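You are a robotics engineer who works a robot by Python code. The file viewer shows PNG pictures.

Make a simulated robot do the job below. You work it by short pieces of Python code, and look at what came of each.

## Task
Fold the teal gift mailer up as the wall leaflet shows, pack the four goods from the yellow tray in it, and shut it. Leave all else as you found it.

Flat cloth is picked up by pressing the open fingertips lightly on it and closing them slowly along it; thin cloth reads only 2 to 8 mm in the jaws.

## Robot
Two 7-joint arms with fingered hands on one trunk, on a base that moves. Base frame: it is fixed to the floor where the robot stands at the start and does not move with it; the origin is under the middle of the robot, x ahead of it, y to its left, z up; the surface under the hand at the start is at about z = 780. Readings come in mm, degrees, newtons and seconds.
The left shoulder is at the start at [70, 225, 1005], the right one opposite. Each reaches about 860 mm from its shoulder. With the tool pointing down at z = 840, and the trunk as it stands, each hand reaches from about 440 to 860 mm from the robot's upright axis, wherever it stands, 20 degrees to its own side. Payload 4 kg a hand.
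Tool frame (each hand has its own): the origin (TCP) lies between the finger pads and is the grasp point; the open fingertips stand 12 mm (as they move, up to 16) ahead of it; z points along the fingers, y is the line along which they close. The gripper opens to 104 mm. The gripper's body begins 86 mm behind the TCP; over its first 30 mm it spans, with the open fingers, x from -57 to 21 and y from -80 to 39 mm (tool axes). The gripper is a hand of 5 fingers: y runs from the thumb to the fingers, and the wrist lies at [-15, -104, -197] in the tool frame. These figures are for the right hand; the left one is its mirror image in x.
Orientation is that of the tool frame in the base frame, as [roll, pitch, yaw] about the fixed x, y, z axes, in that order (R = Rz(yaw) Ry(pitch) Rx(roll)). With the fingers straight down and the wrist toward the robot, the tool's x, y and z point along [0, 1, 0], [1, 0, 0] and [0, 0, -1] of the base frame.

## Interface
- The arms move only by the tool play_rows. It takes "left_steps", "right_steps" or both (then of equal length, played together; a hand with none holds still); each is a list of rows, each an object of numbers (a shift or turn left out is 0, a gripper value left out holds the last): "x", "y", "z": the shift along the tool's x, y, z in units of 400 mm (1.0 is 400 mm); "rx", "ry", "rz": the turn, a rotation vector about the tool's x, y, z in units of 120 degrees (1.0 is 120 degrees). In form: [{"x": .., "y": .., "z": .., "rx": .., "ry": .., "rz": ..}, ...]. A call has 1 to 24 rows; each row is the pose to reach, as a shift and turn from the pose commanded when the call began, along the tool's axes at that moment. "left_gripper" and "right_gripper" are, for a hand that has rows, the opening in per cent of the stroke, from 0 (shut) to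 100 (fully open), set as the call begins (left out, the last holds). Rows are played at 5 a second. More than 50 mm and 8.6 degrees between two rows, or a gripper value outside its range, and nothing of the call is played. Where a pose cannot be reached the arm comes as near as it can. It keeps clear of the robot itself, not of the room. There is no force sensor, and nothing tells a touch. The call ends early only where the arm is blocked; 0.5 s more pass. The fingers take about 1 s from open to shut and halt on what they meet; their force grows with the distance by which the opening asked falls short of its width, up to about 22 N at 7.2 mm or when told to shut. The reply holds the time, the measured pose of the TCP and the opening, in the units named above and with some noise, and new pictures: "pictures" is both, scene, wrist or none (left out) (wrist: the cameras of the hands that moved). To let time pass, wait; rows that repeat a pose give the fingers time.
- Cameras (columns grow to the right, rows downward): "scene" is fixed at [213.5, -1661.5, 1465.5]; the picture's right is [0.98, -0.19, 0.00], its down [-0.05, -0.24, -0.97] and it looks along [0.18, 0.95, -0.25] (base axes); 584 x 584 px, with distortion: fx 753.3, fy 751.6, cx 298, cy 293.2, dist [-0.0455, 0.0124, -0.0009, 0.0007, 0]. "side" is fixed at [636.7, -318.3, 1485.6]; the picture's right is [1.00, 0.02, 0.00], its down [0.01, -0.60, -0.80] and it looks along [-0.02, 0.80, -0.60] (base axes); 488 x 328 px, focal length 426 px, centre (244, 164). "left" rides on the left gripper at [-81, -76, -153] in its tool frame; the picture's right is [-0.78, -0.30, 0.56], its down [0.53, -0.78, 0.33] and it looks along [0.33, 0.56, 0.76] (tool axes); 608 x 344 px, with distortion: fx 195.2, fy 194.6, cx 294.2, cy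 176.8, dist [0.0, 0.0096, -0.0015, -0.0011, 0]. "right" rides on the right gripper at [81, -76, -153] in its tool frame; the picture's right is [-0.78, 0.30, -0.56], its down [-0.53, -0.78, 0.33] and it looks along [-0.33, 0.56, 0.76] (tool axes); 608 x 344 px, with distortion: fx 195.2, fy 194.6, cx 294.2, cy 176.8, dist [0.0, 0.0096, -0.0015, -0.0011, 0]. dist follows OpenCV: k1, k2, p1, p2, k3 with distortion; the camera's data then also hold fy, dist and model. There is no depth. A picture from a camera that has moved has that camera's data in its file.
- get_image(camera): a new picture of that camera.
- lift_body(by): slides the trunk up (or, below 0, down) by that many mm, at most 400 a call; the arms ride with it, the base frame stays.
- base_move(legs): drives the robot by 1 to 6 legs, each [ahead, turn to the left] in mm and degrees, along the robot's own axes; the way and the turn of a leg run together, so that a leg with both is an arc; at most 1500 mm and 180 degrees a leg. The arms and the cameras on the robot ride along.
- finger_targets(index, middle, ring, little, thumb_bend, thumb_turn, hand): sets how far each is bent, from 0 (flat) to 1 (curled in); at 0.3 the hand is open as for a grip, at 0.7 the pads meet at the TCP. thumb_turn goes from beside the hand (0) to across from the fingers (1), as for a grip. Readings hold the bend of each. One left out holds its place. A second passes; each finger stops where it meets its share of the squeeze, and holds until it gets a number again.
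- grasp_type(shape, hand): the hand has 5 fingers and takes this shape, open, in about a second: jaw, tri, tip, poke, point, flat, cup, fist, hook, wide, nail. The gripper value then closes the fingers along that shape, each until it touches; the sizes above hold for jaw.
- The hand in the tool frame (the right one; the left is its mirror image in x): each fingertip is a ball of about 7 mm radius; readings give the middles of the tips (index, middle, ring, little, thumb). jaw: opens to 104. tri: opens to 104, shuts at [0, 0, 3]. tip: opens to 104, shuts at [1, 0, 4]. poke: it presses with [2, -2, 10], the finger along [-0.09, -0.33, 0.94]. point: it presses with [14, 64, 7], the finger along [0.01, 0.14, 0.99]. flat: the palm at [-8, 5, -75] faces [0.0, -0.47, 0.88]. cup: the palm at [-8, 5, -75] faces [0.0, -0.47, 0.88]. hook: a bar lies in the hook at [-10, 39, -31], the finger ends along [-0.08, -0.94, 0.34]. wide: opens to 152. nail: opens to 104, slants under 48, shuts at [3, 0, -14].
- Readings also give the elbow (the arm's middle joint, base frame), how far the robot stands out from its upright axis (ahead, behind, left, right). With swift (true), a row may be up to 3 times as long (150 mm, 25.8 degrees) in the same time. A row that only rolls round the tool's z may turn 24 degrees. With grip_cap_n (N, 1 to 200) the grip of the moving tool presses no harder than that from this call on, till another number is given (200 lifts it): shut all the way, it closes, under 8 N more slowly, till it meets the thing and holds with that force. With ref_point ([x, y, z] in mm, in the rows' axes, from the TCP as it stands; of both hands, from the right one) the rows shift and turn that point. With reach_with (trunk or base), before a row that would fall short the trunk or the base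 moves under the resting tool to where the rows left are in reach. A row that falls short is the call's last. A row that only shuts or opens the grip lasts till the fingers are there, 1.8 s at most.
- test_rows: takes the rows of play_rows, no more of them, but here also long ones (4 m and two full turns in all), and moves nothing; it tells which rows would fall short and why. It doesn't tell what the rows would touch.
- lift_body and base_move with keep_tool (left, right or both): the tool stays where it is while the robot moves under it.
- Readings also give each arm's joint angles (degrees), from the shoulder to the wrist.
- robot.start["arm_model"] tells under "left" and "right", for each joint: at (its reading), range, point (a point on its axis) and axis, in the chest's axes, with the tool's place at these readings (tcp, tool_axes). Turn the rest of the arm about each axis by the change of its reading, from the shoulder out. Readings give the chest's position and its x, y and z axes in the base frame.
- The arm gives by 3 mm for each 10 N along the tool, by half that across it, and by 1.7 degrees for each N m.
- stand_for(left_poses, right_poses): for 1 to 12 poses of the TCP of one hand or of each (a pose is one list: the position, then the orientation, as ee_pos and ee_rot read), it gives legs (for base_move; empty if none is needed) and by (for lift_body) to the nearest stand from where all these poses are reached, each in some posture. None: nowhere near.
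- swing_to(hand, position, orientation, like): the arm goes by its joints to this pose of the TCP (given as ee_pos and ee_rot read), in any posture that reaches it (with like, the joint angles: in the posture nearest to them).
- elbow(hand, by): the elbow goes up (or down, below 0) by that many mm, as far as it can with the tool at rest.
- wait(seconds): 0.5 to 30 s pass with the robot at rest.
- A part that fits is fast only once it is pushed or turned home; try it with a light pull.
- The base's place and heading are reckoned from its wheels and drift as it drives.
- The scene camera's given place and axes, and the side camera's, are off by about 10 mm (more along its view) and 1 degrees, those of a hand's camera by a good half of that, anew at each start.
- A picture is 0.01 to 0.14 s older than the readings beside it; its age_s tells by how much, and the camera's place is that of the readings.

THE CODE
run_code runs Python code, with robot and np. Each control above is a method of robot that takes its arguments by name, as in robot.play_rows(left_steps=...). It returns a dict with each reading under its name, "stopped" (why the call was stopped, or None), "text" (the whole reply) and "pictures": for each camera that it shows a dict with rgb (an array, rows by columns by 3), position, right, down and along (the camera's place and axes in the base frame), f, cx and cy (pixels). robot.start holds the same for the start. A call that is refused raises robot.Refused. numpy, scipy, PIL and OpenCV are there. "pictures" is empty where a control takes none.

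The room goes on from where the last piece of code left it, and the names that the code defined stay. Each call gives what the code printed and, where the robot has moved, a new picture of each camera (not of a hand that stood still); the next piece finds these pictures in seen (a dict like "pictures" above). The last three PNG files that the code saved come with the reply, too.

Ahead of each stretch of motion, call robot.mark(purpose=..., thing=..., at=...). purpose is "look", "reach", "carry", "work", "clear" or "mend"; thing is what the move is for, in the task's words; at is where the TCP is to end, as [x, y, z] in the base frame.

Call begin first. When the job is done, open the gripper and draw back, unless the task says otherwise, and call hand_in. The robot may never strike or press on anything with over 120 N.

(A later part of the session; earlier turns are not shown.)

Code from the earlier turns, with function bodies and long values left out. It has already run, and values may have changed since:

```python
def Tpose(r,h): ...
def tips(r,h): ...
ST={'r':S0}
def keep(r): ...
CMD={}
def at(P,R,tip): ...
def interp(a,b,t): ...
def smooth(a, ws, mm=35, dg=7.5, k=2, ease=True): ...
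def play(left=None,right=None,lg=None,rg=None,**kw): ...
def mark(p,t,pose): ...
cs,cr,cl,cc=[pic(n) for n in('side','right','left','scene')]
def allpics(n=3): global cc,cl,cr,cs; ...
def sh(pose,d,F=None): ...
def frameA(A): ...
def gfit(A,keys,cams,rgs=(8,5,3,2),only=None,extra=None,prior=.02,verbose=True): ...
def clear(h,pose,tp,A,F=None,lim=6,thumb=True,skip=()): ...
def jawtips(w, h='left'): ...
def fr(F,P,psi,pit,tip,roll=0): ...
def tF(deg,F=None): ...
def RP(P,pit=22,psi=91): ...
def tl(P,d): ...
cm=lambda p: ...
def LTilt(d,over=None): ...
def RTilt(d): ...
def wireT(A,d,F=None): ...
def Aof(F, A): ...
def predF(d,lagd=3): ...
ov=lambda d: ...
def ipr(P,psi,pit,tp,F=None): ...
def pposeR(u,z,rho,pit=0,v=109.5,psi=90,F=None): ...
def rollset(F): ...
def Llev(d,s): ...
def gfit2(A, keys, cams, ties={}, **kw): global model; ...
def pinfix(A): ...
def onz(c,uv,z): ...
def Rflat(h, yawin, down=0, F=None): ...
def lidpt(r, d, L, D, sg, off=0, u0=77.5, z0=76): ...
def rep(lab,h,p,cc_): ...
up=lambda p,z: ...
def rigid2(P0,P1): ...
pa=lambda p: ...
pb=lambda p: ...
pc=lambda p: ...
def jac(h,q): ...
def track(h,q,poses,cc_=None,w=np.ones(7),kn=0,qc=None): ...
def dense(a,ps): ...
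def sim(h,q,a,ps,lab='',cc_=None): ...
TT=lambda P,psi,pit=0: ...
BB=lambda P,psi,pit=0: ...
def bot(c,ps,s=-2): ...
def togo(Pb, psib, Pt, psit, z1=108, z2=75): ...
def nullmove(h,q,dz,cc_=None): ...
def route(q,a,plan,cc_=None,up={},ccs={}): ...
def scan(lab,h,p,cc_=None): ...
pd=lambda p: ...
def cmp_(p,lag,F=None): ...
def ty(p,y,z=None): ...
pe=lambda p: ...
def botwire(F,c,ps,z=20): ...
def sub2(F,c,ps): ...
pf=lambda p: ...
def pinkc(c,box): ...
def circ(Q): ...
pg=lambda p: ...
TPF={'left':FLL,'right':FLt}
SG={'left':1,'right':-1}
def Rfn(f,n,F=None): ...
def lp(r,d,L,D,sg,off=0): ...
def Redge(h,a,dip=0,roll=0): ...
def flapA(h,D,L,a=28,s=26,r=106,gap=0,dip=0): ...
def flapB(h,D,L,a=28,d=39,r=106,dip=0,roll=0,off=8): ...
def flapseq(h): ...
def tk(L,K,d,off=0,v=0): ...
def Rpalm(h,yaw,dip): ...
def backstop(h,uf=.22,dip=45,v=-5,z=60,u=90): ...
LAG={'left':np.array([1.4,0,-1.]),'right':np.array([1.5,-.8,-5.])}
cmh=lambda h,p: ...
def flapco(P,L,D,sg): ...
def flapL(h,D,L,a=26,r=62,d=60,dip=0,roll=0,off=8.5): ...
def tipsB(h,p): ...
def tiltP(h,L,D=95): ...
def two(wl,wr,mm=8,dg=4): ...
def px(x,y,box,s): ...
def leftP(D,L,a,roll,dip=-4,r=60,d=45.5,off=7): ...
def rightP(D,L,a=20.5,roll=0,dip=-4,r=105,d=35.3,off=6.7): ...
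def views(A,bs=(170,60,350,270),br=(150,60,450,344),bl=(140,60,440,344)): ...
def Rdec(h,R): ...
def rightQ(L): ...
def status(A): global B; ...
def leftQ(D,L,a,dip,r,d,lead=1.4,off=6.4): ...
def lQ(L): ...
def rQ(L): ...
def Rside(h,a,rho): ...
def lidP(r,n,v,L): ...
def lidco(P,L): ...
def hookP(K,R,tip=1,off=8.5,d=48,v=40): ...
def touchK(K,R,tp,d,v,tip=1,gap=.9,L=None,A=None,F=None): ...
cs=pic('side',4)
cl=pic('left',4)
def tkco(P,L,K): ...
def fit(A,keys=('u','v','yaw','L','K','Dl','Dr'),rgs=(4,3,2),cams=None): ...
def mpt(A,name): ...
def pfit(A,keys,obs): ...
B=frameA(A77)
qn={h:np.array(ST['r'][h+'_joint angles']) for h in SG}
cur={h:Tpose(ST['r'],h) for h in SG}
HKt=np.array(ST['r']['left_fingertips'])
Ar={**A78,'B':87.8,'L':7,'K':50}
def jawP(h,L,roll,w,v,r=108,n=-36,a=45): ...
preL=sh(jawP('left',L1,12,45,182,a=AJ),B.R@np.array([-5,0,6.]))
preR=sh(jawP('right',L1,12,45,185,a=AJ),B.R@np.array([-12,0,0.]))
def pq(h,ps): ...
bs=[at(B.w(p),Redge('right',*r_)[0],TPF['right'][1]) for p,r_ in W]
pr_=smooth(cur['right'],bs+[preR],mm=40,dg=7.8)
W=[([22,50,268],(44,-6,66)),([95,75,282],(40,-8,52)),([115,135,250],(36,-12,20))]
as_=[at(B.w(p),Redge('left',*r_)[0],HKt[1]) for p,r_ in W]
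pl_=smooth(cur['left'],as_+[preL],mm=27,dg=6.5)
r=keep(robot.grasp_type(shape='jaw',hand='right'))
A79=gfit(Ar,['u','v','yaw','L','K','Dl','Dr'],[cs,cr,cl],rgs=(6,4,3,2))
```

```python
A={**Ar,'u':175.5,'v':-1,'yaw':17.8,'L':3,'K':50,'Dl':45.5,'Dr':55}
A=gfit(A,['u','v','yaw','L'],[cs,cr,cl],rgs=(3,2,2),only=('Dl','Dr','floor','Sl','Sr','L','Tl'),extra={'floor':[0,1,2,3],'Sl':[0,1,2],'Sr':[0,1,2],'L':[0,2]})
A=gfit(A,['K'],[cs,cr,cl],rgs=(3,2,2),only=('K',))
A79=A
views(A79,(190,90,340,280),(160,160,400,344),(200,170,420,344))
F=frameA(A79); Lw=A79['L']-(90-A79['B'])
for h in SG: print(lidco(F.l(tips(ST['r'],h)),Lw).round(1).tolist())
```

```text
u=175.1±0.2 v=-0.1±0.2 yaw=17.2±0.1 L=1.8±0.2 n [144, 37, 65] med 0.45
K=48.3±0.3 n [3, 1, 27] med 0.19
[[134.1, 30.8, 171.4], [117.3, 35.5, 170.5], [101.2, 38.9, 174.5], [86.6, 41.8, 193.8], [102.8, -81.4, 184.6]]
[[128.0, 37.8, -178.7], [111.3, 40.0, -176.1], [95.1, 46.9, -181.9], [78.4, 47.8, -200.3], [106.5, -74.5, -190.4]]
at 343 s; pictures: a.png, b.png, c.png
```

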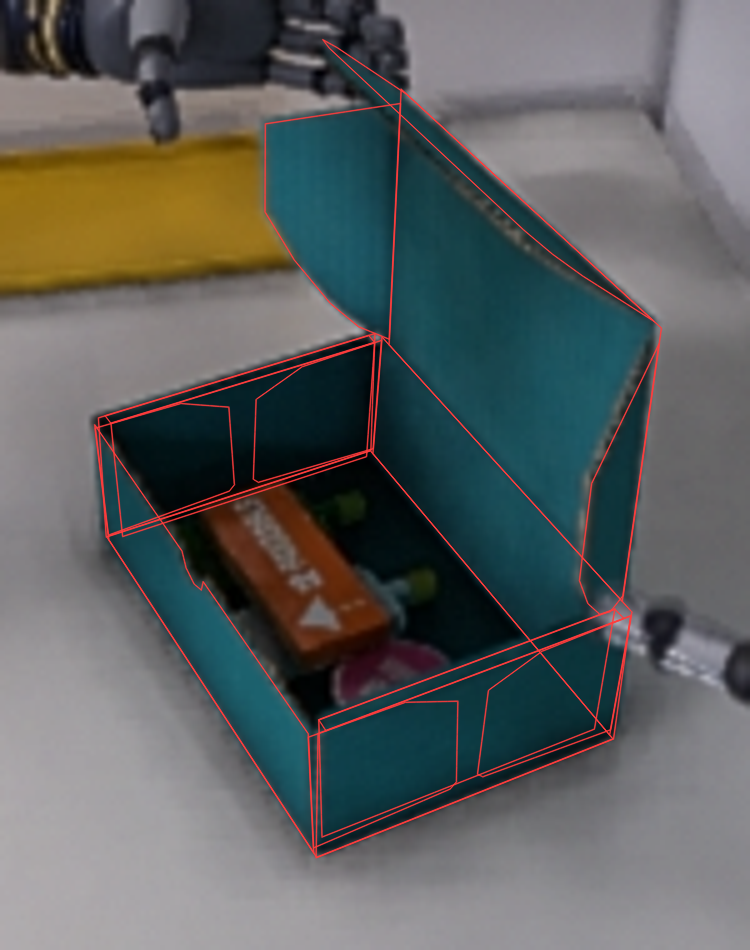

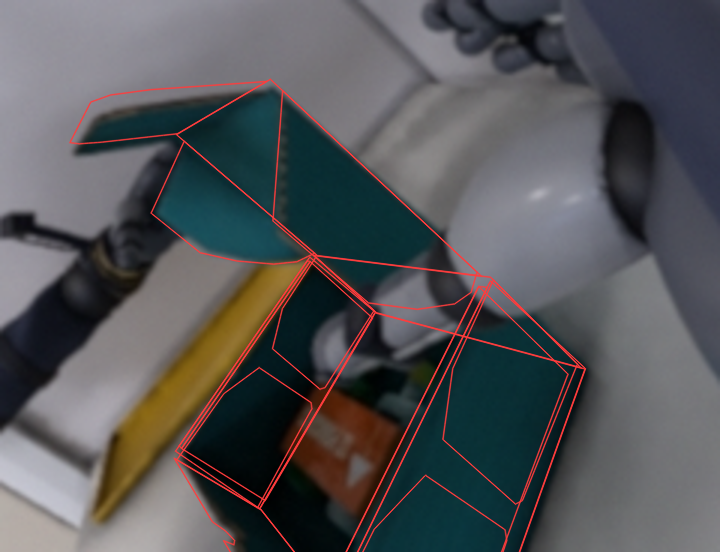

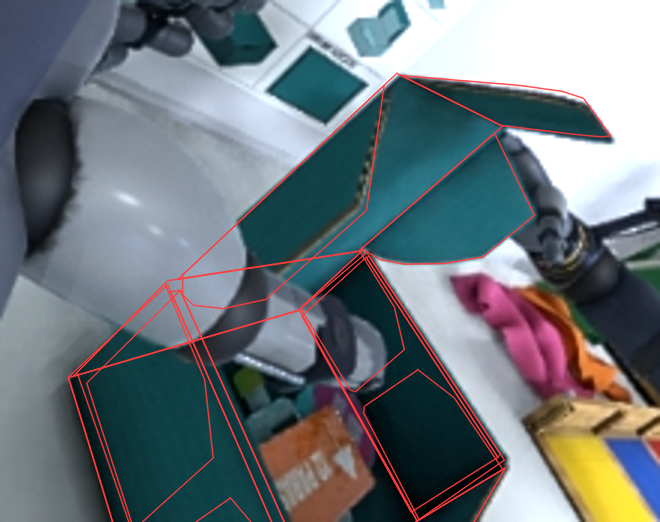

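```python
B=frameA(A79); HU=78.; L0=-.4; AJ=43
qn={h:np.array(ST['r'][h+'_joint angles']) for h in SG}; cur={h:Tpose(ST['r'],h) for h in SG}
for h in SG: LAG[h]=cur[h][0]-CMD[h][0]
seq={}
for h in SG:
    W=[jawP(h,L0,12,45,168,r=106,n=-37,a=AJ),jawP(h,L0,12,45,94,r=106,n=-38,a=AJ)]
    sim(h,qn[h],cur[h],W,h)
    print(lidco(B.l(jawtips(45,h)@W[1][1].T+W[1][0]),L0).round().tolist())
    W=[cmh(h,p) for p in W]
    seq[h]=[interp(CMD[h],W[0],t) for t in(.2,.5,.8,1)]+[interp(W[0],W[1],t) for t in(.13,.27,.41,.55,.69,.82,.93,1)]
mark('work','dust flaps of the mailer',seq['left'][-1])
r=play(seq['left'],seq['right'],lg=43,rg=43)
allpics()
def fitb(A,keys=('u','v','yaw','L'),rgs=(6,4,3,2)):
    return gfit(A,list(keys),[cs,cr,cl],rgs=rgs,only=('Dl','Dr','floor','Sl','Sr','L','K'),extra={'floor':[0,1,2,3],'Sl':[0,1,2],'Sr':[0,1,2],'L':[0,2]})
A80=fitb({**A79,'Dl':114,'Dr':114})
def st(A):
    F=frameA(A); Lw=A['L']-(90-A['B'])
    for h in SG: print(h,lidco(F.l(tips(ST['r'],h)),Lw).round(1).tolist(),ST['r'][h+'_grip_width'],'lag',(F.R.T@(Tpose(ST['r'],h)[0]-CMD[h][0])).round(1))
st(A80)
views(A80,(190,90,340,280),(160,100,420,344),(180,100,440,344))
```

```text
left       q [ 29  16 -23  64 125 -51 -20] mg 35(j5) |q6|min 51 err 0.0 elb [-221.  250.  194.] vmax 282 zmin 194 clr [89 48]
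[[124.0, 18.0, 85.0], [108.0, 21.0, 85.0], [92.0, 25.0, 89.0], [78.0, 32.0, 100.0], [106.0, -38.0, 94.0]]
right      q [ 25  21  -9  64 121 -62 -17] mg 39(j5) |q6|min 62 err 0.0 elb [ -34. -372.  192.] vmax -372 zmin 192
[[124.0, 18.0, -85.0], [108.0, 21.0, -85.0], [92.0, 25.0, -89.0], [78.0, 32.0, -100.0], [106.0, -38.0, -94.0]]
u=174.7±0.2 v=-0.7±0.3 yaw=17.4±0.1 L=2.5±0.1 n [103, 18, 79] med 0.43
left [[123.3, 21.2, 86.2], [106.5, 25.2, 85.6], [89.9, 29.1, 90.7], [76.0, 35.8, 100.8], [105.9, -36.0, 96.5]] 45.3 lag [0.4 0.6 1.3]
right [[126.3, 17.9, -90.7], [109.5, 21.8, -92.7], [92.7, 25.0, -95.3], [79.3, 32.3, -105.7], [107.7, -39.8, -99.8]] 45.9 lag [ 1.3 -3.1 -4.6]
at 346 s; pictures: scene, right, left, side, a.png, b.png, c.png
```

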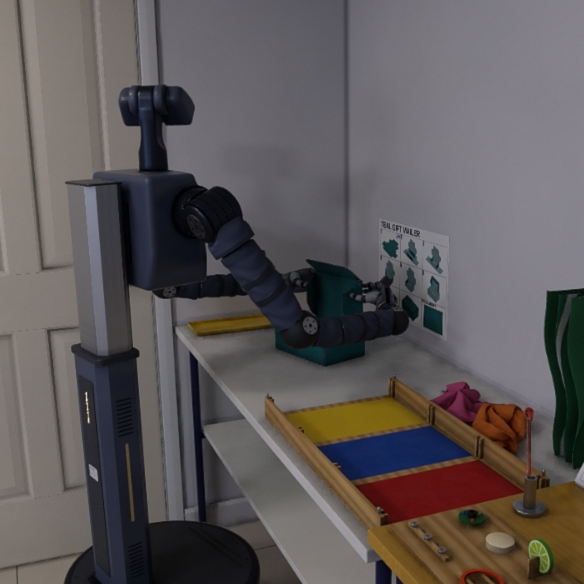

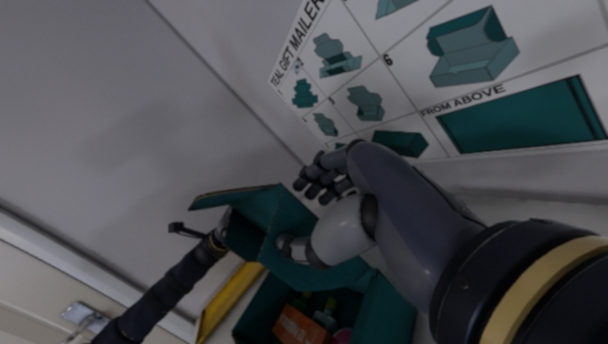

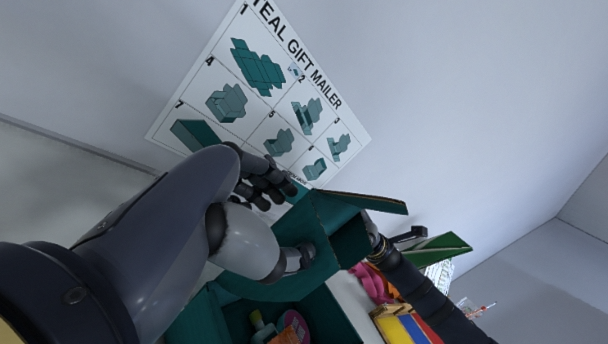

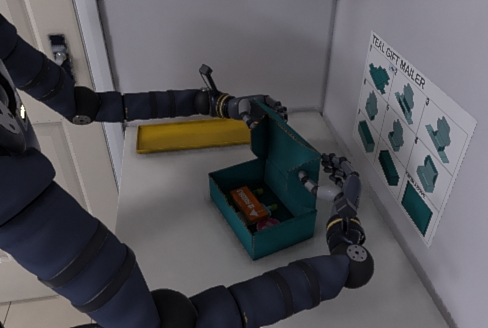

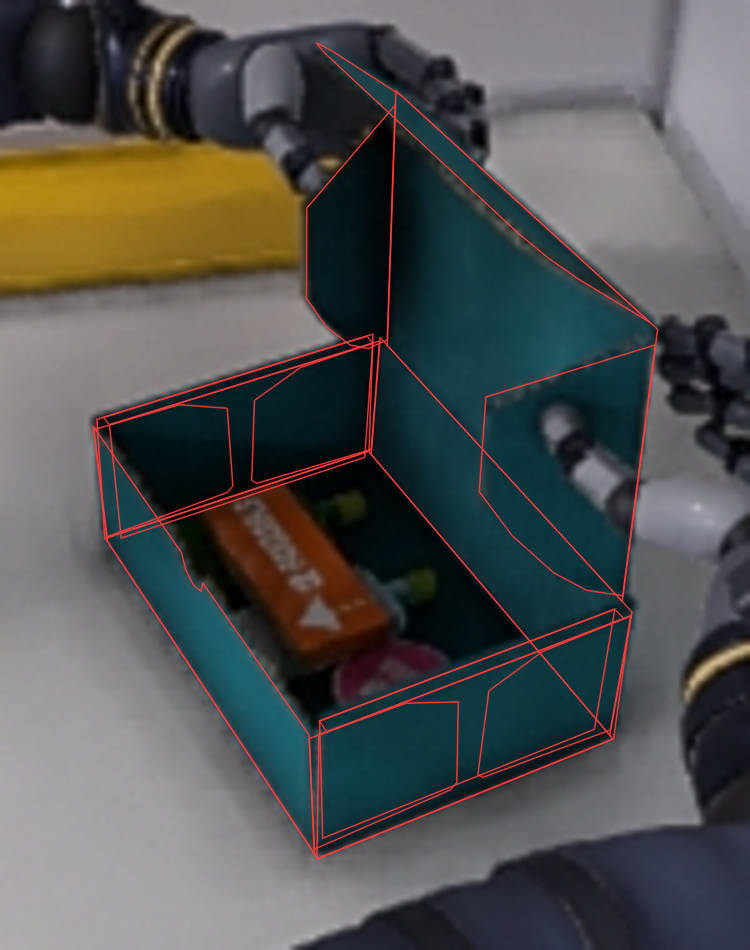

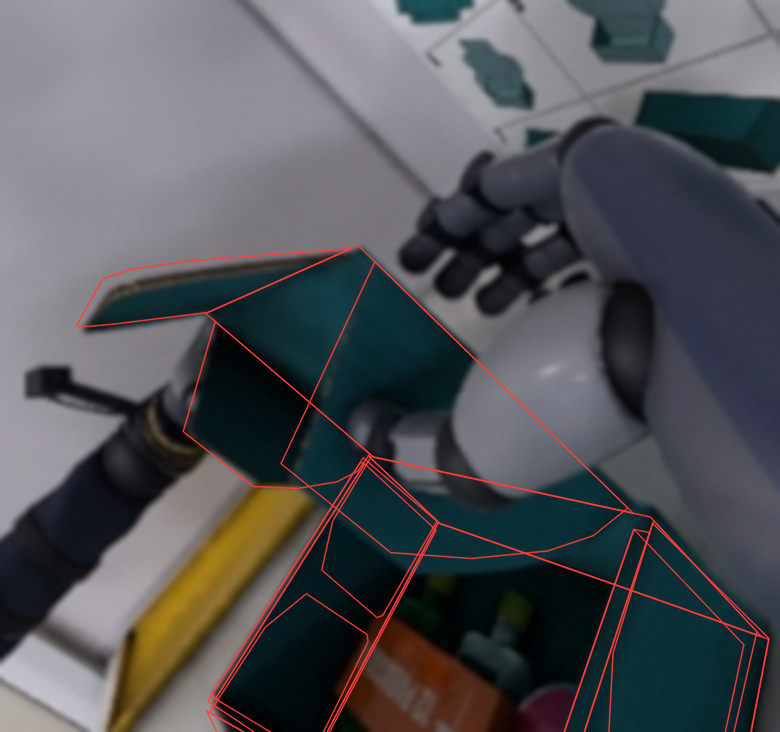

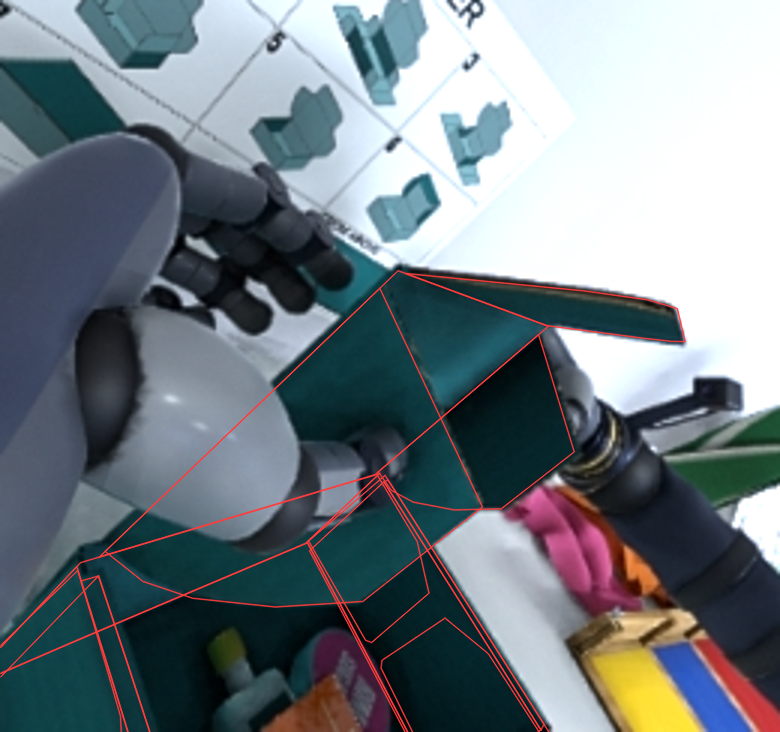

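```python
B=frameA(A80); L0=.3
qn={h:np.array(ST['r'][h+'_joint angles']) for h in SG}; cur={h:Tpose(ST['r'],h) for h in SG}
for h in SG: LAG[h]=cur[h][0]-CMD[h][0]
def jawT(h,L,w=34,v=95.5):
    ro=13+.62*L; r_=106-.05*L; p=jawP(h,L,ro,w,v,r=r_,n=-38,a=AJ)
    m=lidco(B.l(jawtips(w,h)[:3]@p[1].T+p[0]),L)[:,1].min()
    return jawP(h,L,ro,w,v,r=r_,n=-38+7.9-m,a=AJ)
for h in SG:
    sim(h,qn[h],cur[h],[jawT(h,L) for L in(4,12,20,28,36,45,54)],h)
    for L in(4,28,54):
        p=jawT(h,L); print(L,lidco(B.l(jawtips(34,h)@p[1].T+p[0]),L).round().tolist(),clear(h,p,jawtips(34,h),{**A80,'L':L+2.2},lim=25,skip=('Dl','Dr','L','K')))
Ls=(3,7,12,17,22,26,29)
rl=[cmh('left',jawT('left',L)) for L in Ls]; rr=[cmh('right',jawT('right',L)) for L in Ls]
mark('work','lid of the mailer',rl[-1])
r=play(rl,rr,lg=33,rg=33)
allpics()
A81=fitb({**A80,'L':30,'Dl':112,'Dr':112})
st(A81)
views(A81,(180,90,340,280),(160,100,420,344),(180,100,440,344))
```

```text
left       q [ 20   9 -13  56 131 -74 -68] mg 32(j2) |q6|min 51 err 0.0 elb [-249.  203.  166.] vmax 249 zmin 165 clr [128 119]
4 [[121.0, 8.0, 88.0], [105.0, 11.0, 88.0], [89.0, 15.0, 92.0], [75.0, 22.0, 103.0], [106.0, -38.0, 96.0]] []
28 [[113.0, 8.0, 88.0], [96.0, 9.0, 88.0], [80.0, 10.0, 92.0], [65.0, 14.0, 103.0], [105.0, -39.0, 95.0]] []
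54 [[103.0, 11.0, 88.0], [86.0, 9.0, 88.0], [70.0, 8.0, 92.0], [55.0, 10.0, 103.0], [103.0, -37.0, 95.0]] ['Sl:t8 21', 'Tl:t8 20', 'Il:t9 22', 'table:wrist 20']
right      q [ 18  15   0  53 128 -84 -63] mg 31(j6) |q6|min 63 err 0.0 elb [ -70. -351.  170.] vmax -351 zmin 169
4 [[121.0, 8.0, -88.0], [105.0, 11.0, -88.0], [89.0, 15.0, -92.0], [75.0, 22.0, -103.0], [106.0, -38.0, -95.0]] []
28 [[113.0, 8.0, -88.0], [96.0, 9.0, -88.0], [80.0, 10.0, -92.0], [65.0, 14.0, -103.0], [105.0, -39.0, -95.0]] []
54 [[103.0, 11.0, -88.0], [86.0, 9.0, -88.0], [70.0, 8.0, -92.0], [55.0, 10.0, -103.0], [103.0, -37.0, -95.0]] ['Sr:t8 21', 'Tr:t8 20', 'Ir:t9 22', 'table:wrist 20']
u=171.2±0.2 v=-0.1±0.6 yaw=17.2±0.1 L=30.8±0.1 n [87, 14, 60] med 0.53
left [[110.6, 6.8, 85.7], [92.9, 7.4, 86.0], [76.6, 5.9, 89.6], [61.9, 7.9, 101.1], [103.8, -36.1, 91.9]] 30.3 lag [-0.2 -0.7  0.8]
right [[112.3, 4.9, -87.6], [95.4, 6.4, -87.6], [78.7, 5.4, -92.3], [63.3, 6.5, -104.1], [105.4, -32.3, -95.7]] 27.4 lag [ 1.2 -0.  -2.7]
at 348 s; pictures: scene, right, left, side, a.png, b.png, c.png
```

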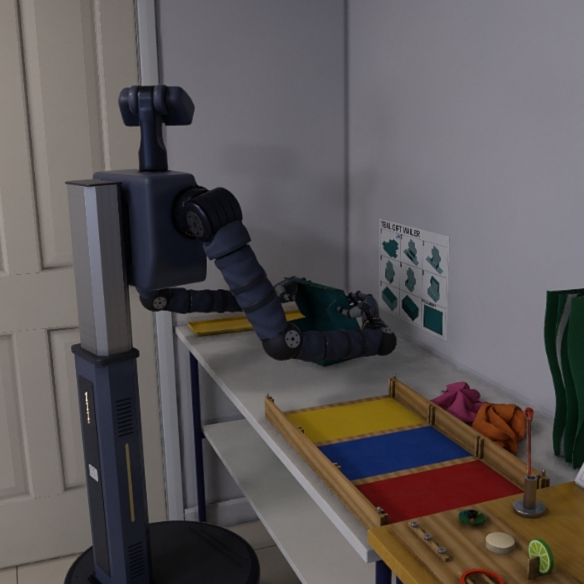

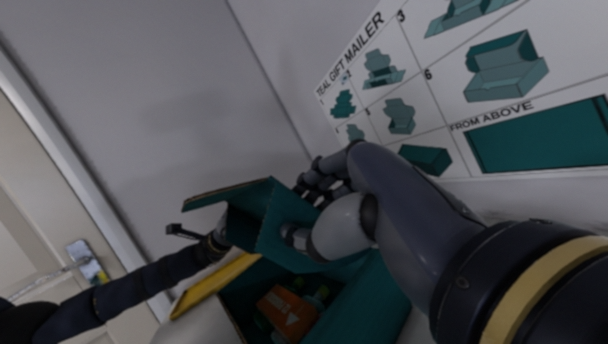

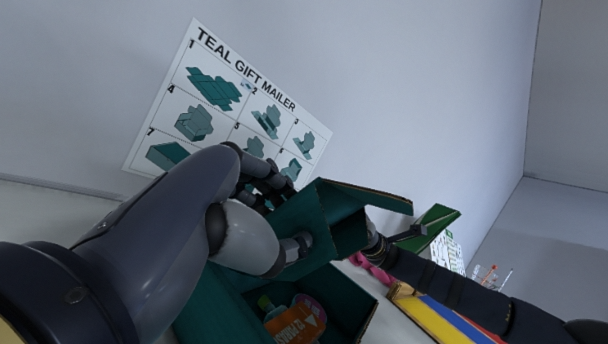

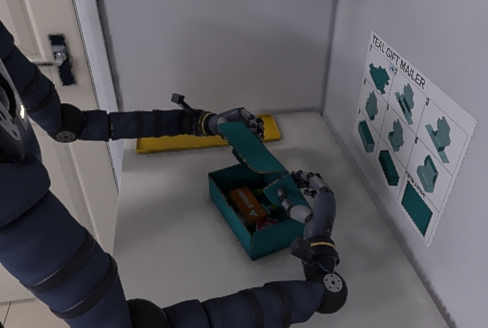

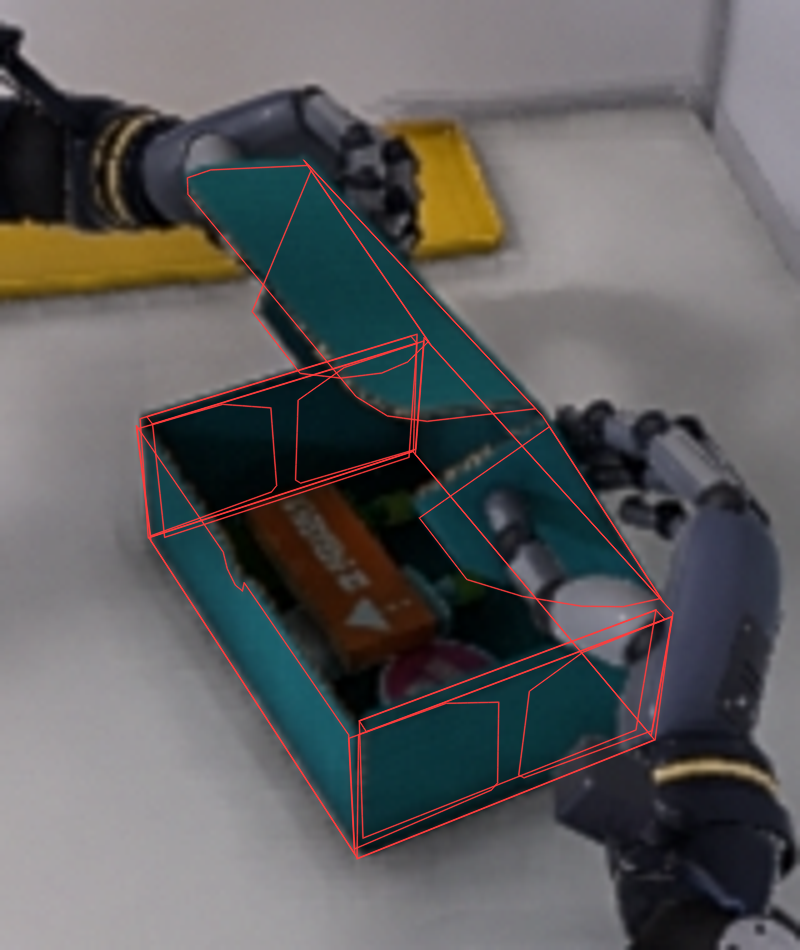

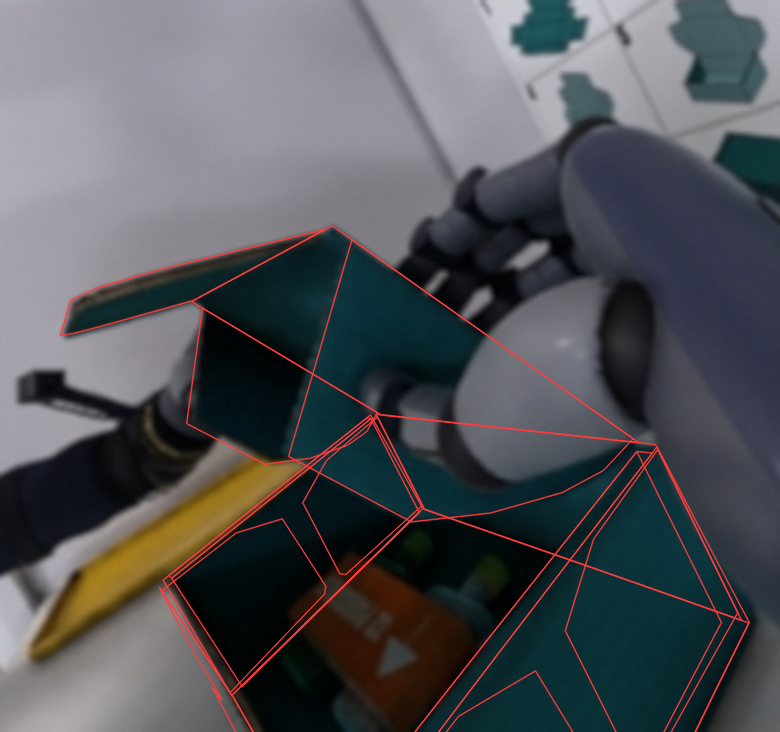

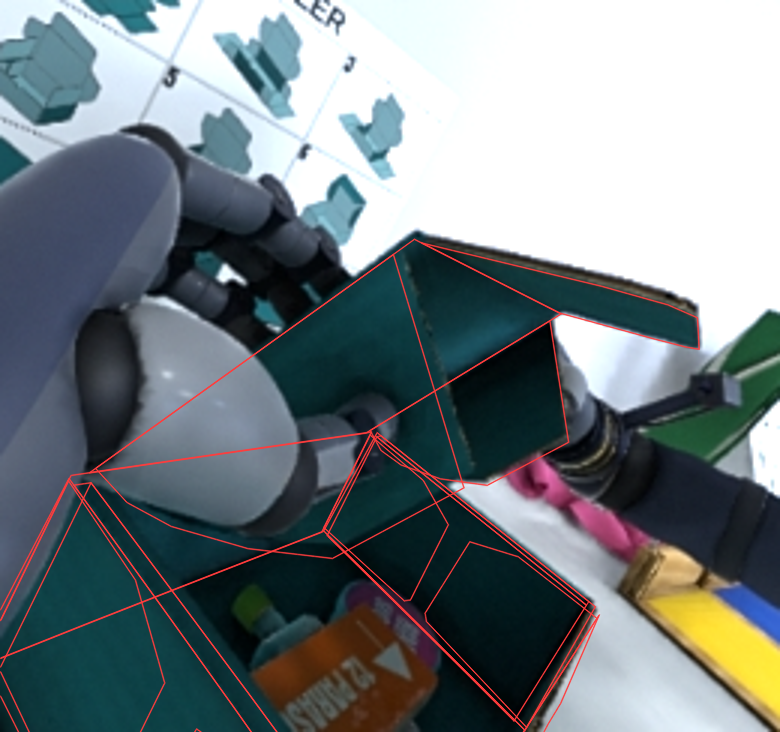

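```python
B=frameA(A81)
cur={h:Tpose(ST['r'],h) for h in SG}
for h in SG: LAG[h]=cur[h][0]-CMD[h][0]
def jawT(h,L,w=30,v=95.5):
    ro=13+.60*L; r_=106; p=jawP(h,L,ro,w,v,r=r_,n=-38,a=AJ)
    m=lidco(B.l(jawtips(w,h)[:3]@p[1].T+p[0]),L)[:,1].min()
    return jawP(h,L,ro,w,v,r=r_,n=-38+6.5-m,a=AJ)
Ls=((33,95),(38,96.5),(43,98),(48,99),(53,99.5),(56,99.5))
rl=[cmh('left',jawT('left',L,v=v)) for L,v in Ls]; rr=[cmh('right',jawT('right',L,v=v)) for L,v in Ls]
for h in SG:
    p=jawT(h,56,v=99.5); print(clear(h,p,jawtips(30,h),{**A81,'L':58},lim=25,skip=('Dl','Dr','L','K')), B.R.T@(cmh(h,jawT(h,28.6,v=94))[0]-CMD[h][0]))
mark('work','lid of the mailer',rl[-1])
r=play(rl,rr)
allpics()
A82=fitb({**A81,'L':57,'Dl':108,'Dr':108})
st(A82)
views(A82,(170,100,330,290),(140,100,400,344),(200,100,460,344))
```

```text
['Sl:t8 22', 'Tl:t8 21', 'Il:t9 23', 'table:wrist 19'] [-2.37626898  1.74632681  2.24296884]
['Sr:t8 22', 'Tr:t8 21', 'Ir:t9 23', 'table:wrist 19'] [-1.52303948  0.11258492 -0.05703116]
u=170.0±0.2 v=1.3±0.5 yaw=16.9±0.1 L=56.8±0.1 n [103, 16, 34] med 0.49
left [[105.8, 10.2, 92.8], [88.6, 7.3, 92.7], [71.5, 6.5, 97.7], [57.7, 8.8, 108.5], [106.4, -39.8, 100.7]] 35.0 lag [-0.8  1.9  0.9]
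right [[103.6, 7.0, -96.4], [86.6, 5.5, -96.3], [69.1, 5.2, -98.4], [55.2, -1.5, -113.1], [102.1, -36.2, -103.9]] 29.7 lag [ 1.  -2.1 -3.8]
at 350 s; pictures: scene, right, left, side, a.png, b.png, c.png
```

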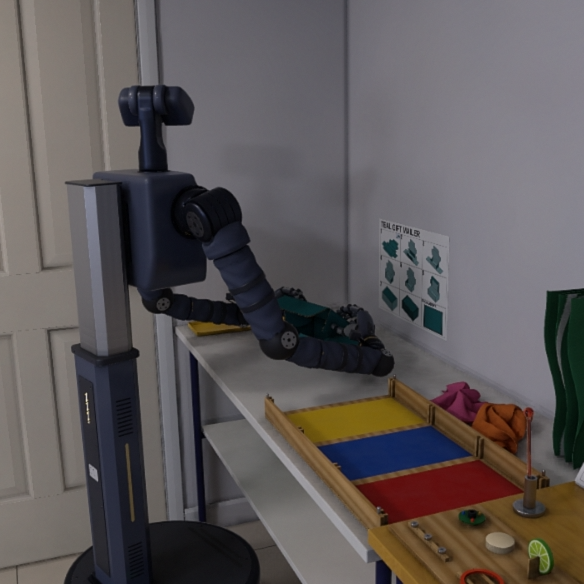

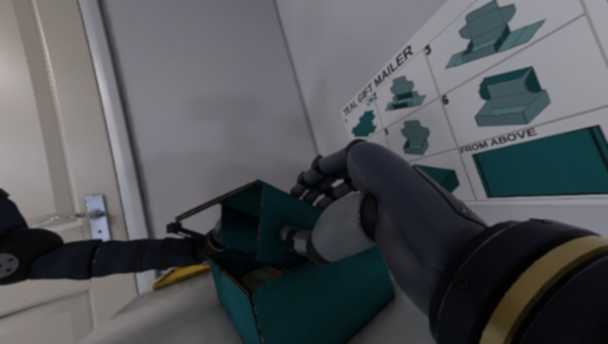

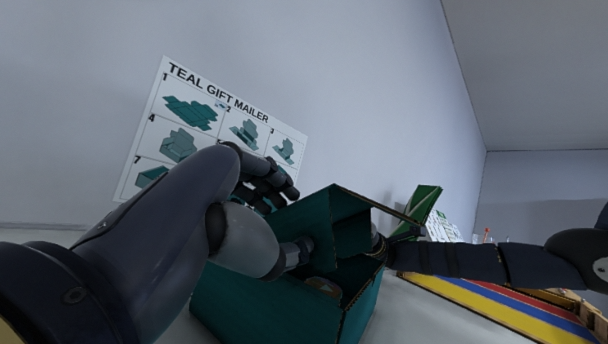

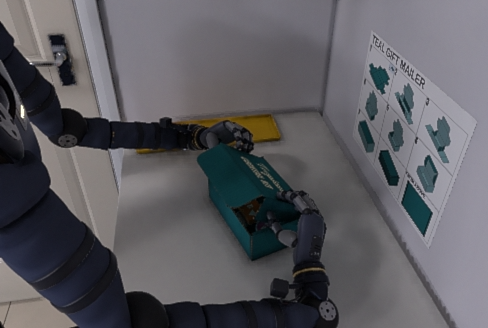

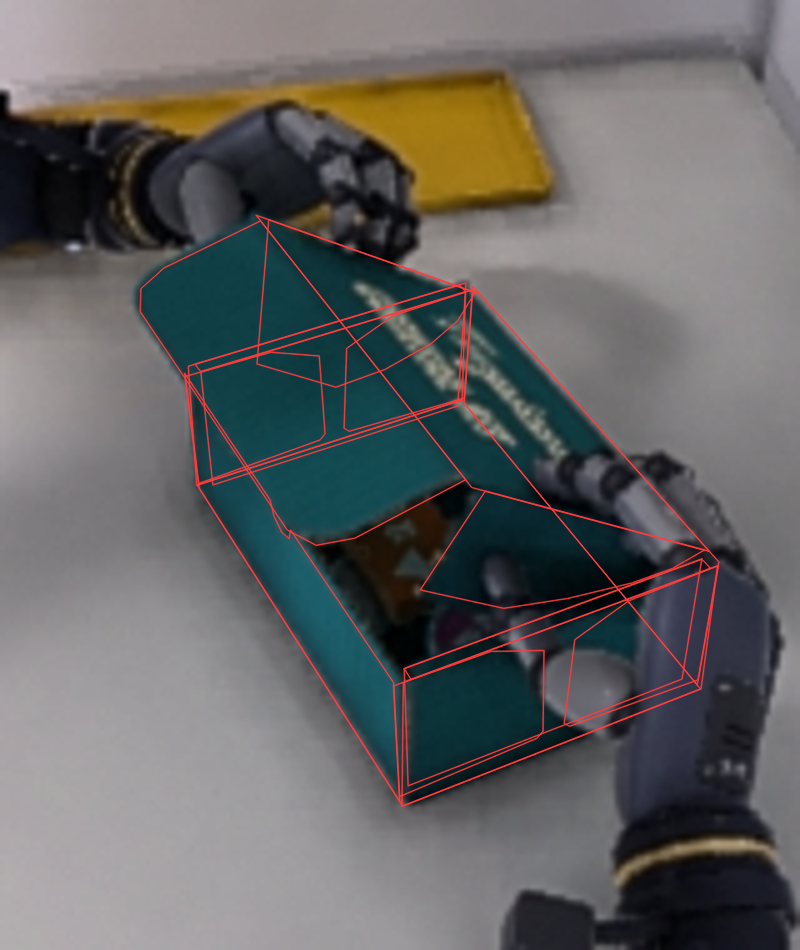

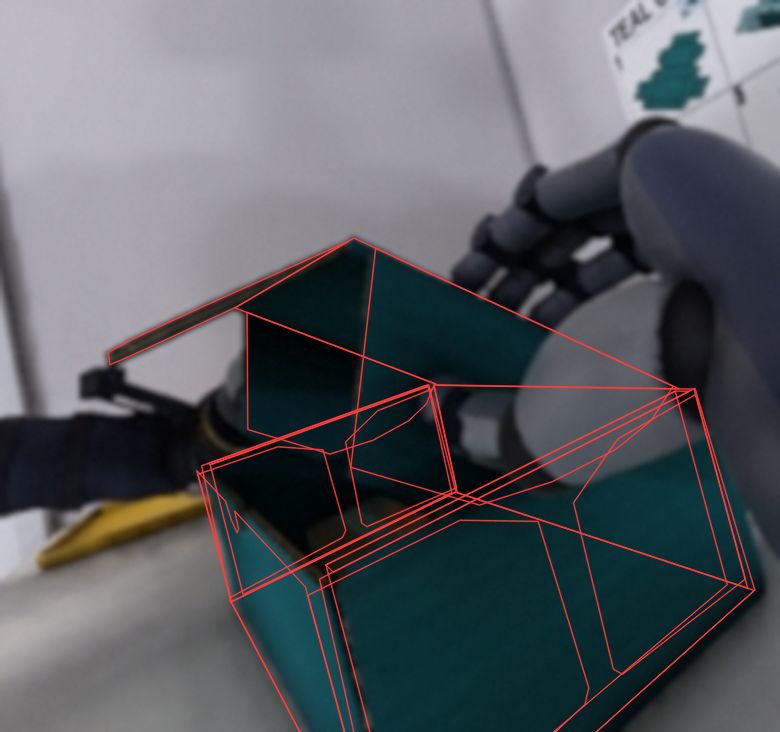

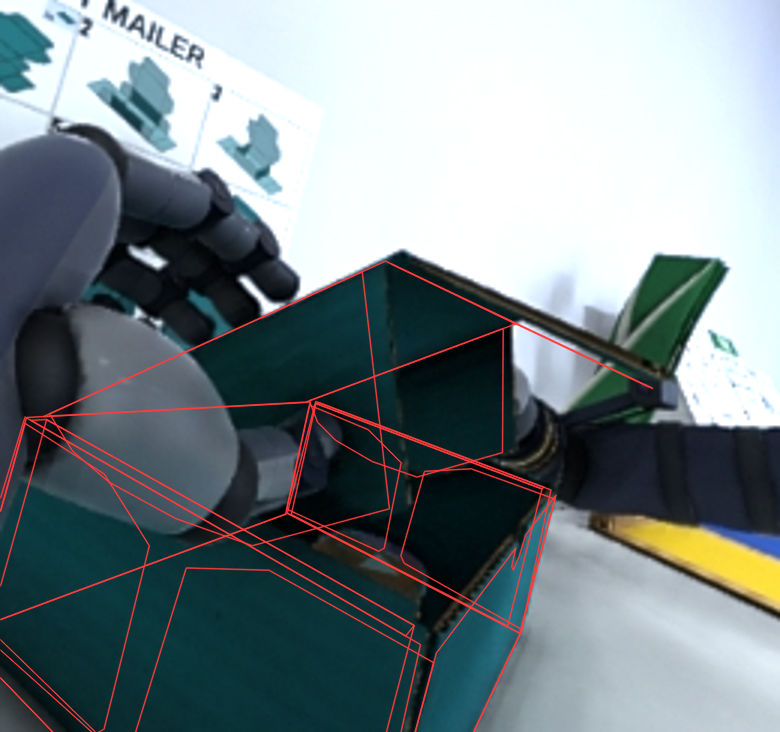

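```python
B=frameA(A82); L0=54.6
qn={h:np.array(ST['r'][h+'_joint angles']) for h in SG}; cur={h:Tpose(ST['r'],h) for h in SG}
for h in SG: LAG[h]=cur[h][0]-CMD[h][0]
def fingP(h,L,ro,a,v,r=88,n=7,w=32): return at(B.w(lidP(r,n,SG[h]*v,L)),Rside(h,a,ro),jawtips(w,h)[1])
REL={}
for h in SG:
    W=[fingP(h,L0,45,59,94),fingP(h,42,33,59,94),fingP(h,30,21,58,96,n=8),fingP(h,24,12,56,125,n=14,r=92)]
    REL[h]=W; q=qn[h]; prev=cur[h]
    for p,L in zip(W,(L0,42,30,30)):
        q=sim(h,q,prev,[p],h); prev=p; tp=jawtips(32,h)
        print('   ',lidco(B.l(tp@p[1].T+p[0]),L).round().tolist(),clear(h,p,tp,{**A82,'L':L+2.2,'Dl':90,'Dr':90},lim=10),clear(h,p,tp,{**A82,'Dl':90,'Dr':90},lim=6))
    REL[h+'q']=q
for a,ro in[(63,25),(60,35),(66,35)]:
    R=Redge('right',a,0,ro)[0]; tp=jawtips(104,'right'); p=at(B.w([86,-66,60]),R,tp[0])
    mid=at(B.w([105,-125,110]),Redge('right',a-3,-3,ro*.5)[0],tp[0])
    sim('right',REL['rightq'],REL['right'][-1],[mid,p],f'bs{a},{ro}'); print(B.l(tp@p[1].T+p[0]).round().tolist(),clear('right',p,tp,{**A82,'Dl':90,'Dr':90},lim=20))
```

```text
left       q [ 27  15 -20  55 125 -78 -59] mg 34(j5) |q6|min 75 err 0.0 elb [-227.  245.  190.] vmax 245 zmin 168 clr [132  95]
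    [[105.0, 10.0, 94.0], [88.0, 7.0, 94.0], [72.0, 6.0, 98.0], [56.0, 10.0, 108.0], [106.0, -32.0, 114.0]] ['L:r8 -2', 'Dl:r8 1'] ['L:r8 -2', 'Dl:r8 1']
left       q [ 29  17 -22  56 125 -75 -45] mg 37(j6) |q6|min 75 err 0.0 elb [-223.  253.  195.] vmax 253 zmin 191 clr [125  92]
    [[105.0, 10.0, 94.0], [88.0, 7.0, 94.0], [72.0, 6.0, 98.0], [56.0, 11.0, 108.0], [105.0, -33.0, 114.0]] ['L:r8 -1', 'Dl:r8 1'] ['Dl:t10 3']
left       q [ 30  18 -24  57 125 -71 -31] mg 39(j5) |q6|min 71 err 0.0 elb [-218.  260.  202.] vmax 260 zmin 197 clr [119  88]
    [[105.0, 11.0, 96.0], [88.0, 8.0, 96.0], [72.0, 7.0, 100.0], [56.0, 11.0, 110.0], [105.0, -32.0, 115.0]] ['L:r8 -0', 'Dl:r8 1'] []
left       q [ 31  21 -24  58 126 -70 -21] mg 38(j5) |q6|min 70 err 0.0 elb [-223.  277.  210.] vmax 277 zmin 204 clr [101  61]
    [[106.0, 29.0, 125.0], [90.0, 24.0, 125.0], [74.0, 20.0, 129.0], [58.0, 22.0, 139.0], [114.0, -14.0, 143.0]] [] []
right      q [ 24  20  -6  54 121 -88 -57] mg 27(j6) |q6|min 86 err 0.0 elb [ -39. -369.  190.] vmax -357 zmin 171
    [[105.0, 10.0, -94.0], [88.0, 7.0, -94.0], [72.0, 6.0, -98.0], [56.0, 10.0, -108.0], [106.0, -32.0, -114.0]] ['L:r8 -2', 'Dr:r8 1'] ['L:r8 -2', 'Dr:r8 1']
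right      q [ 25  21  -7  56 121 -85 -43] mg 27(j6) |q6|min 85 err 0.0 elb [ -33. -373.  194.] vmax -370 zmin 190
    [[105.0, 10.0, -94.0], [88.0, 7.0, -94.0], [72.0, 6.0, -98.0], [56.0, 11.0, -108.0], [105.0, -33.0, -114.0]] ['L:r8 -1', 'Dr:r8 1'] ['Dr:t10 3']
right      q [ 26  22  -9  56 120 -81 -29] mg 31(j6) |q6|min 81 err 0.0 elb [ -26. -376.  200.] vmax -374 zmin 196
    [[105.0, 11.0, -96.0], [88.0, 8.0, -96.0], [72.0, 7.0, -100.0], [56.0, 11.0, -110.0], [105.0, -32.0, -115.0]] ['L:r8 -0', 'Dr:r8 1'] []
right      q [ 27  25  -9  55 121 -80 -20] mg 34(j6) |q6|min 80 err 0.0 elb [ -19. -391.  209.] vmax -380 zmin 203
    [[106.0, 29.0, -125.0], [90.0, 24.0, -125.0], [74.0, 20.0, -129.0], [58.0, 22.0, -139.0], [114.0, -14.0, -143.0]] [] []
bs63,25    q [ -66  -23 -147    2 -164 -115  172] mg 0(j1) |q6|min 82 err 1105.7 elb [-521. -269.  360.] vmax -269 zmin 213
[[86.0, -66.0, 60.0], [92.0, -68.0, 44.0], [101.0, -75.0, 30.0], [112.0, -95.0, 23.0], [-11.0, -127.0, 26.0]] ['B:i8 1', 'L:i7 10', 'efr:t10 9', 'ebr:i4 10', 'Sr:t10 6', 'Tr:i3 15', 'Ir:t10 12', 'Dr:i4 13', 'table:l8 16']
bs60,35    q [ 35  18 -16  33 110 -78 -55] mg 18(j4) |q6|min 78 err 0.0 elb [   8. -341.  220.] vmax -341 zmin 212
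[[86.0, -66.0, 60.0], [94.0, -70.0, 46.0], [105.0, -78.0, 34.0], [115.0, -99.0, 30.0], [-8.0, -125.0, 17.0]] ['floor:t10 12', 'B:i8 1', 'L:i4 5', 'efr:t10 7', 'ebr:i4 7', 'Sr:t10 4', 'Tr:i3 10', 'Ir:t10 11', 'Dr:i4 8', 'table:t10 10']
bs66,35    q [ -66  -23 -147    2 -164 -115  172] mg 0(j1) |q6|min 82 err 1110.8 elb [-521. -269.  360.] vmax -227 zmin 214
[[86.0, -66.0, 60.0], [95.0, -69.0, 46.0], [106.0, -76.0, 34.0], [119.0, -96.0, 30.0], [-1.0, -135.0, 17.0]] ['floor:t10 19', 'B:i8 1', 'L:i6 8', 'efr:t10 17', 'ebr:i4 11', 'Sr:i3 12', 'Tr:i3 15', 'Ir:i4 16', 'Dr:i4 12', 'table:t10 10']
at 350 s; pictures: none, as the robot has not moved
```

```python
def Rbs(psi,phi):
    p,f=np.radians([psi,phi]); y=np.array([np.cos(p),np.sin(p),0]); zh=np.array([-np.sin(p),np.cos(p),0]); z=zh*np.cos(f)+np.array([0,0,-1.])*np.sin(f)
    return B.R@np.c_[np.cross(y,z),y,z]
tp=jawtips(104,'right')
for psi,phi,v in[(26,35,-72),(26,45,-72),(28,55,-68),(24,60,-76),(30,65,-64)]:
    R=Rbs(psi,phi); p=at(B.w([86,v,62]),R,tp[0])
    mid=at(B.w([100,-112,135]),Rbs(psi-3,phi*.55),tp[0])
    sim('right',REL['rightq'],REL['right'][-1],[mid,p],f'bs{psi},{phi}'); print('   ',B.l(tp@p[1].T+p[0]).round().tolist(),clear('right',p,tp,{**A82,'L':37,'Dl':90,'Dr':90},lim=12))
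def forkP(L,K,w,dip,yaw=18,d=47,v=-8,off=7.9): return at(B.w(tk(L,K,d,off,v)),Rpalm('left',yaw,dip),jawtips(w,'left')[4])
for yaw,dip in[(18,5),(28,5),(28,12)]:
    pre=sh(forkP(42,50,52,dip,yaw),[0,0,25])
    m1=at(B.w([0,150,225]),Redge('left',46,0,25)[0],jawtips(45,'left')[1])
    q=sim('left',REL['leftq'],REL['left'][-1],[m1,pre],f'pre{yaw},{dip}'); prev=pre
    for L,K,dp in[(48,75,dip),(52,102,dip),(60,102,dip+2),(67,102,dip+7)]:
        p=forkP(L,K,52,dp,yaw); q=sim('left',q,prev,[p],f'  {L},{K}'); prev=p; tl=jawtips(52,'left')
        print('      ',lidco(B.l(tl@p[1].T+p[0]),L).round().tolist(),clear('left',p,tl,{**A82,'L':L+2.2,'K':K,'Dl':90,'Dr':90},lim=10))
```

```text
bs26,35    q [ 29  27 -24  60  98 -66 -19] mg 35(j6) |q6|min 66 err 0.0 elb [ -11. -395.  216.] vmax -393 zmin 212
    [[86.0, -72.0, 62.0], [90.0, -80.0, 48.0], [97.0, -91.0, 36.0], [104.0, -114.0, 34.0], [-19.0, -128.0, 58.0]] ['B:i8 1', 'L:i7 6', 'efr:t10 10', 'Sr:t10 7', 'Dr:i5 11']
bs26,45    q [ 28  30 -27  70  90 -61 -13] mg 36(j6) |q6|min 61 err 0.0 elb [ -14. -412.  221.] vmax -394 zmin 212
    [[86.0, -72.0, 62.0], [91.0, -82.0, 49.0], [98.0, -95.0, 40.0], [106.0, -118.0, 43.0], [-19.0, -129.0, 58.0]] ['B:i8 1', 'L:i7 5', 'efr:t10 10', 'Sr:t10 8', 'Dr:i5 12']
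bs28,55    q [ 30  32 -31  76  81 -59  -8] mg 35(j6) |q6|min 59 err 0.0 elb [  -9. -419.  228.] vmax -394 zmin 212
    [[86.0, -68.0, 62.0], [92.0, -80.0, 51.0], [101.0, -94.0, 45.0], [109.0, -116.0, 52.0], [-16.0, -129.0, 59.0]] ['B:i8 1', 'L:i7 4', 'efr:t10 10', 'Sr:t10 8']
bs24,60    q [ 28  35 -33  83  72 -55   1] mg 36(j6) |q6|min 55 err 0.0 elb [ -16. -434.  229.] vmax -395 zmin 211
    [[86.0, -76.0, 62.0], [92.0, -89.0, 53.0], [99.0, -104.0, 48.0], [106.0, -126.0, 57.0], [-20.0, -130.0, 60.0]] ['B:i8 1', 'L:i7 3', 'efr:t10 11', 'Sr:t10 9']
bs30,65    q [ 31  34 -35  82  70 -58  -4] mg 35(j6) |q6|min 58 err 0.0 elb [  -5. -423.  234.] vmax -394 zmin 212
    [[86.0, -64.0, 62.0], [93.0, -77.0, 54.0], [103.0, -91.0, 50.0], [111.0, -112.0, 61.0], [-14.0, -129.0, 60.0]] ['B:i8 1', 'L:i7 3', 'efr:t10 10', 'Sr:t10 8']
pre18,5    q [ 30   9 -57 122 -14 -79  44] mg 18(j4) |q6|min 31 err 0.0 elb [-204.  207.  187.] vmax 364 zmin 186 clr [-5 44]
  48,75    q [ 24  13 -61 118 -20 -70  49] mg 23(j4) |q6|min 70 err 0.0 elb [-239.  214.  172.] vmax 214 zmin 172 clr [161 194]
       [[147.0, 16.0, -32.0], [143.0, 20.0, -15.0], [143.0, 24.0, 0.0], [151.0, 33.0, 16.0], [165.0, -43.0, -8.0]] ['L:i8 8', 'K:t10 -0']
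  52,102   q [ 23  13 -61 113 -22 -65  51] mg 28(j4) |q6|min 65 err 0.0 elb [-246.  215.  170.] vmax 215 zmin 170 clr [159 193]
       [[122.0, 10.0, -32.0], [117.0, 14.0, -15.0], [117.0, 18.0, 0.0], [124.0, 28.0, 16.0], [143.0, -48.0, -8.0]] ['L:i8 3', 'K:t10 -1']
  60,102   q [ 22  13 -62 112 -22 -64  52] mg 32(j4) |q6|min 64 err 0.0 elb [-252.  214.  168.] vmax 215 zmin 168 clr [159 193]
       [[112.0, 6.0, -32.0], [107.0, 8.0, -16.0], [106.0, 13.0, 0.0], [111.0, 24.0, 16.0], [143.0, -48.0, -8.0]] ['L:i8 -2', 'K:t10 -1']
  67,102   q [ 22  13 -61 109 -17 -66  50] mg 34(j4) |q6|min 65 err 0.0 elb [-246.  211.  169.] vmax 212 zmin 168 clr [161 196]
       [[101.0, -3.0, -33.0], [96.0, -0.0, -16.0], [94.0, 4.0, -1.0], [97.0, 16.0, 15.0], [143.0, -48.0, -8.0]] ['F:t10 6', 'L:m8 -7', 'K:t10 -1']
pre28,5    q [ 30  13 -55 123  -3 -71  37] mg 19(j4) |q6|min 32 err 0.0 elb [-210.  229.  191.] vmax 361 zmin 191 clr [-3 47]
  48,75    q [ 24  16 -57 119  -9 -61  40] mg 22(j4) |q6|min 61 err 0.0 elb [-248.  231.  175.] vmax 231 zmin 175 clr [142 177]
       [[151.0, 13.0, -40.0], [145.0, 18.0, -25.0], [143.0, 25.0, -10.0], [148.0, 36.0, 5.0], [165.0, -43.0, -8.0]] ['L:i8 6', 'K:t10 -0']
  52,102   q [ 22  16 -57 114 -11 -56  42] mg 27(j4) |q6|min 56 err 0.0 elb [-255.  231.  173.] vmax 231 zmin 173 clr [141 177]
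       [[125.0, 7.0, -40.0], [119.0, 13.0, -25.0], [116.0, 19.0, -10.0], [121.0, 30.0, 5.0], [143.0, -48.0, -8.0]] ['L:i8 -0', 'K:t10 -1']
  60,102   q [ 21  16 -58 112 -11 -55  42] mg 31(j4) |q6|min 55 err 0.0 elb [-260.  229.  170.] vmax 230 zmin 170 clr [142 178]
       [[116.0, 3.0, -41.0], [109.0, 7.0, -26.0], [105.0, 13.0, -11.0], [108.0, 25.0, 4.0], [143.0, -48.0, -8.0]] ['L:i8 -5', 'K:t10 -1']
  67,102   q [ 23  15 -59 110  -8 -58  40] mg 33(j4) |q6|min 56 err 0.0 elb [-251.  226.  172.] vmax 227 zmin 171 clr [145 181]
       [[106.0, -5.0, -42.0], [99.0, -1.0, -27.0], [94.0, 4.0, -12.0], [95.0, 17.0, 3.0], [143.0, -48.0, -8.0]] ['F:t10 6', 'L:m8 -7', 'K:t10 -1']
pre28,12   q [ 39  14 -58 120   6 -78  41] mg 21(j4) |q6|min 34 err 0.0 elb [-176.  245.  220.] vmax 363 zmin 205 clr [-4 45]
  48,75    q [ 32  17 -62 117  -1 -69  44] mg 24(j4) |q6|min 69 err 0.0 elb [-209.  248.  200.] vmax 248 zmin 200 clr [134 160]
       [[144.0, 9.0, -42.0], [138.0, 15.0, -27.0], [136.0, 22.0, -12.0], [140.0, 34.0, 3.0], [165.0, -43.0, -8.0]] ['L:i8 2', 'K:t10 -0']
  52,102   q [ 31  17 -63 113  -3 -64  45] mg 28(j4) |q6|min 64 err 0.0 elb [-217.  248.  196.] vmax 248 zmin 196 clr [132 160]
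       [[118.0, 4.0, -42.0], [112.0, 9.0, -27.0], [109.0, 15.0, -12.0], [113.0, 28.0, 3.0], [143.0, -48.0, -8.0]] ['L:i8 -4', 'K:t10 -1']
  60,102   q [ 30  17 -63 111  -3 -63  45] mg 32(j4) |q6|min 63 err 0.0 elb [-222.  245.  193.] vmax 246 zmin 193 clr [132 162]
       [[110.0, -2.0, -42.0], [103.0, 2.0, -27.0], [99.0, 8.0, -13.0], [101.0, 21.0, 2.0], [143.0, -48.0, -8.0]] ['L:i8 -6', 'K:t10 -1']
  67,102   q [ 31  16 -64 108   1 -65  43] mg 35(j4) |q6|min 64 err 0.0 elb [-214.  240.  194.] vmax 243 zmin 193 clr [136 165]
       [[101.0, -11.0, -43.0], [93.0, -7.0, -28.0], [89.0, -2.0, -14.0], [88.0, 12.0, 0.0], [143.0, -48.0, -8.0]] ['F:t10 6', 'L:i7 -7', 'K:t10 -1']
at 350 s; pictures: none, as the robot has not moved
```

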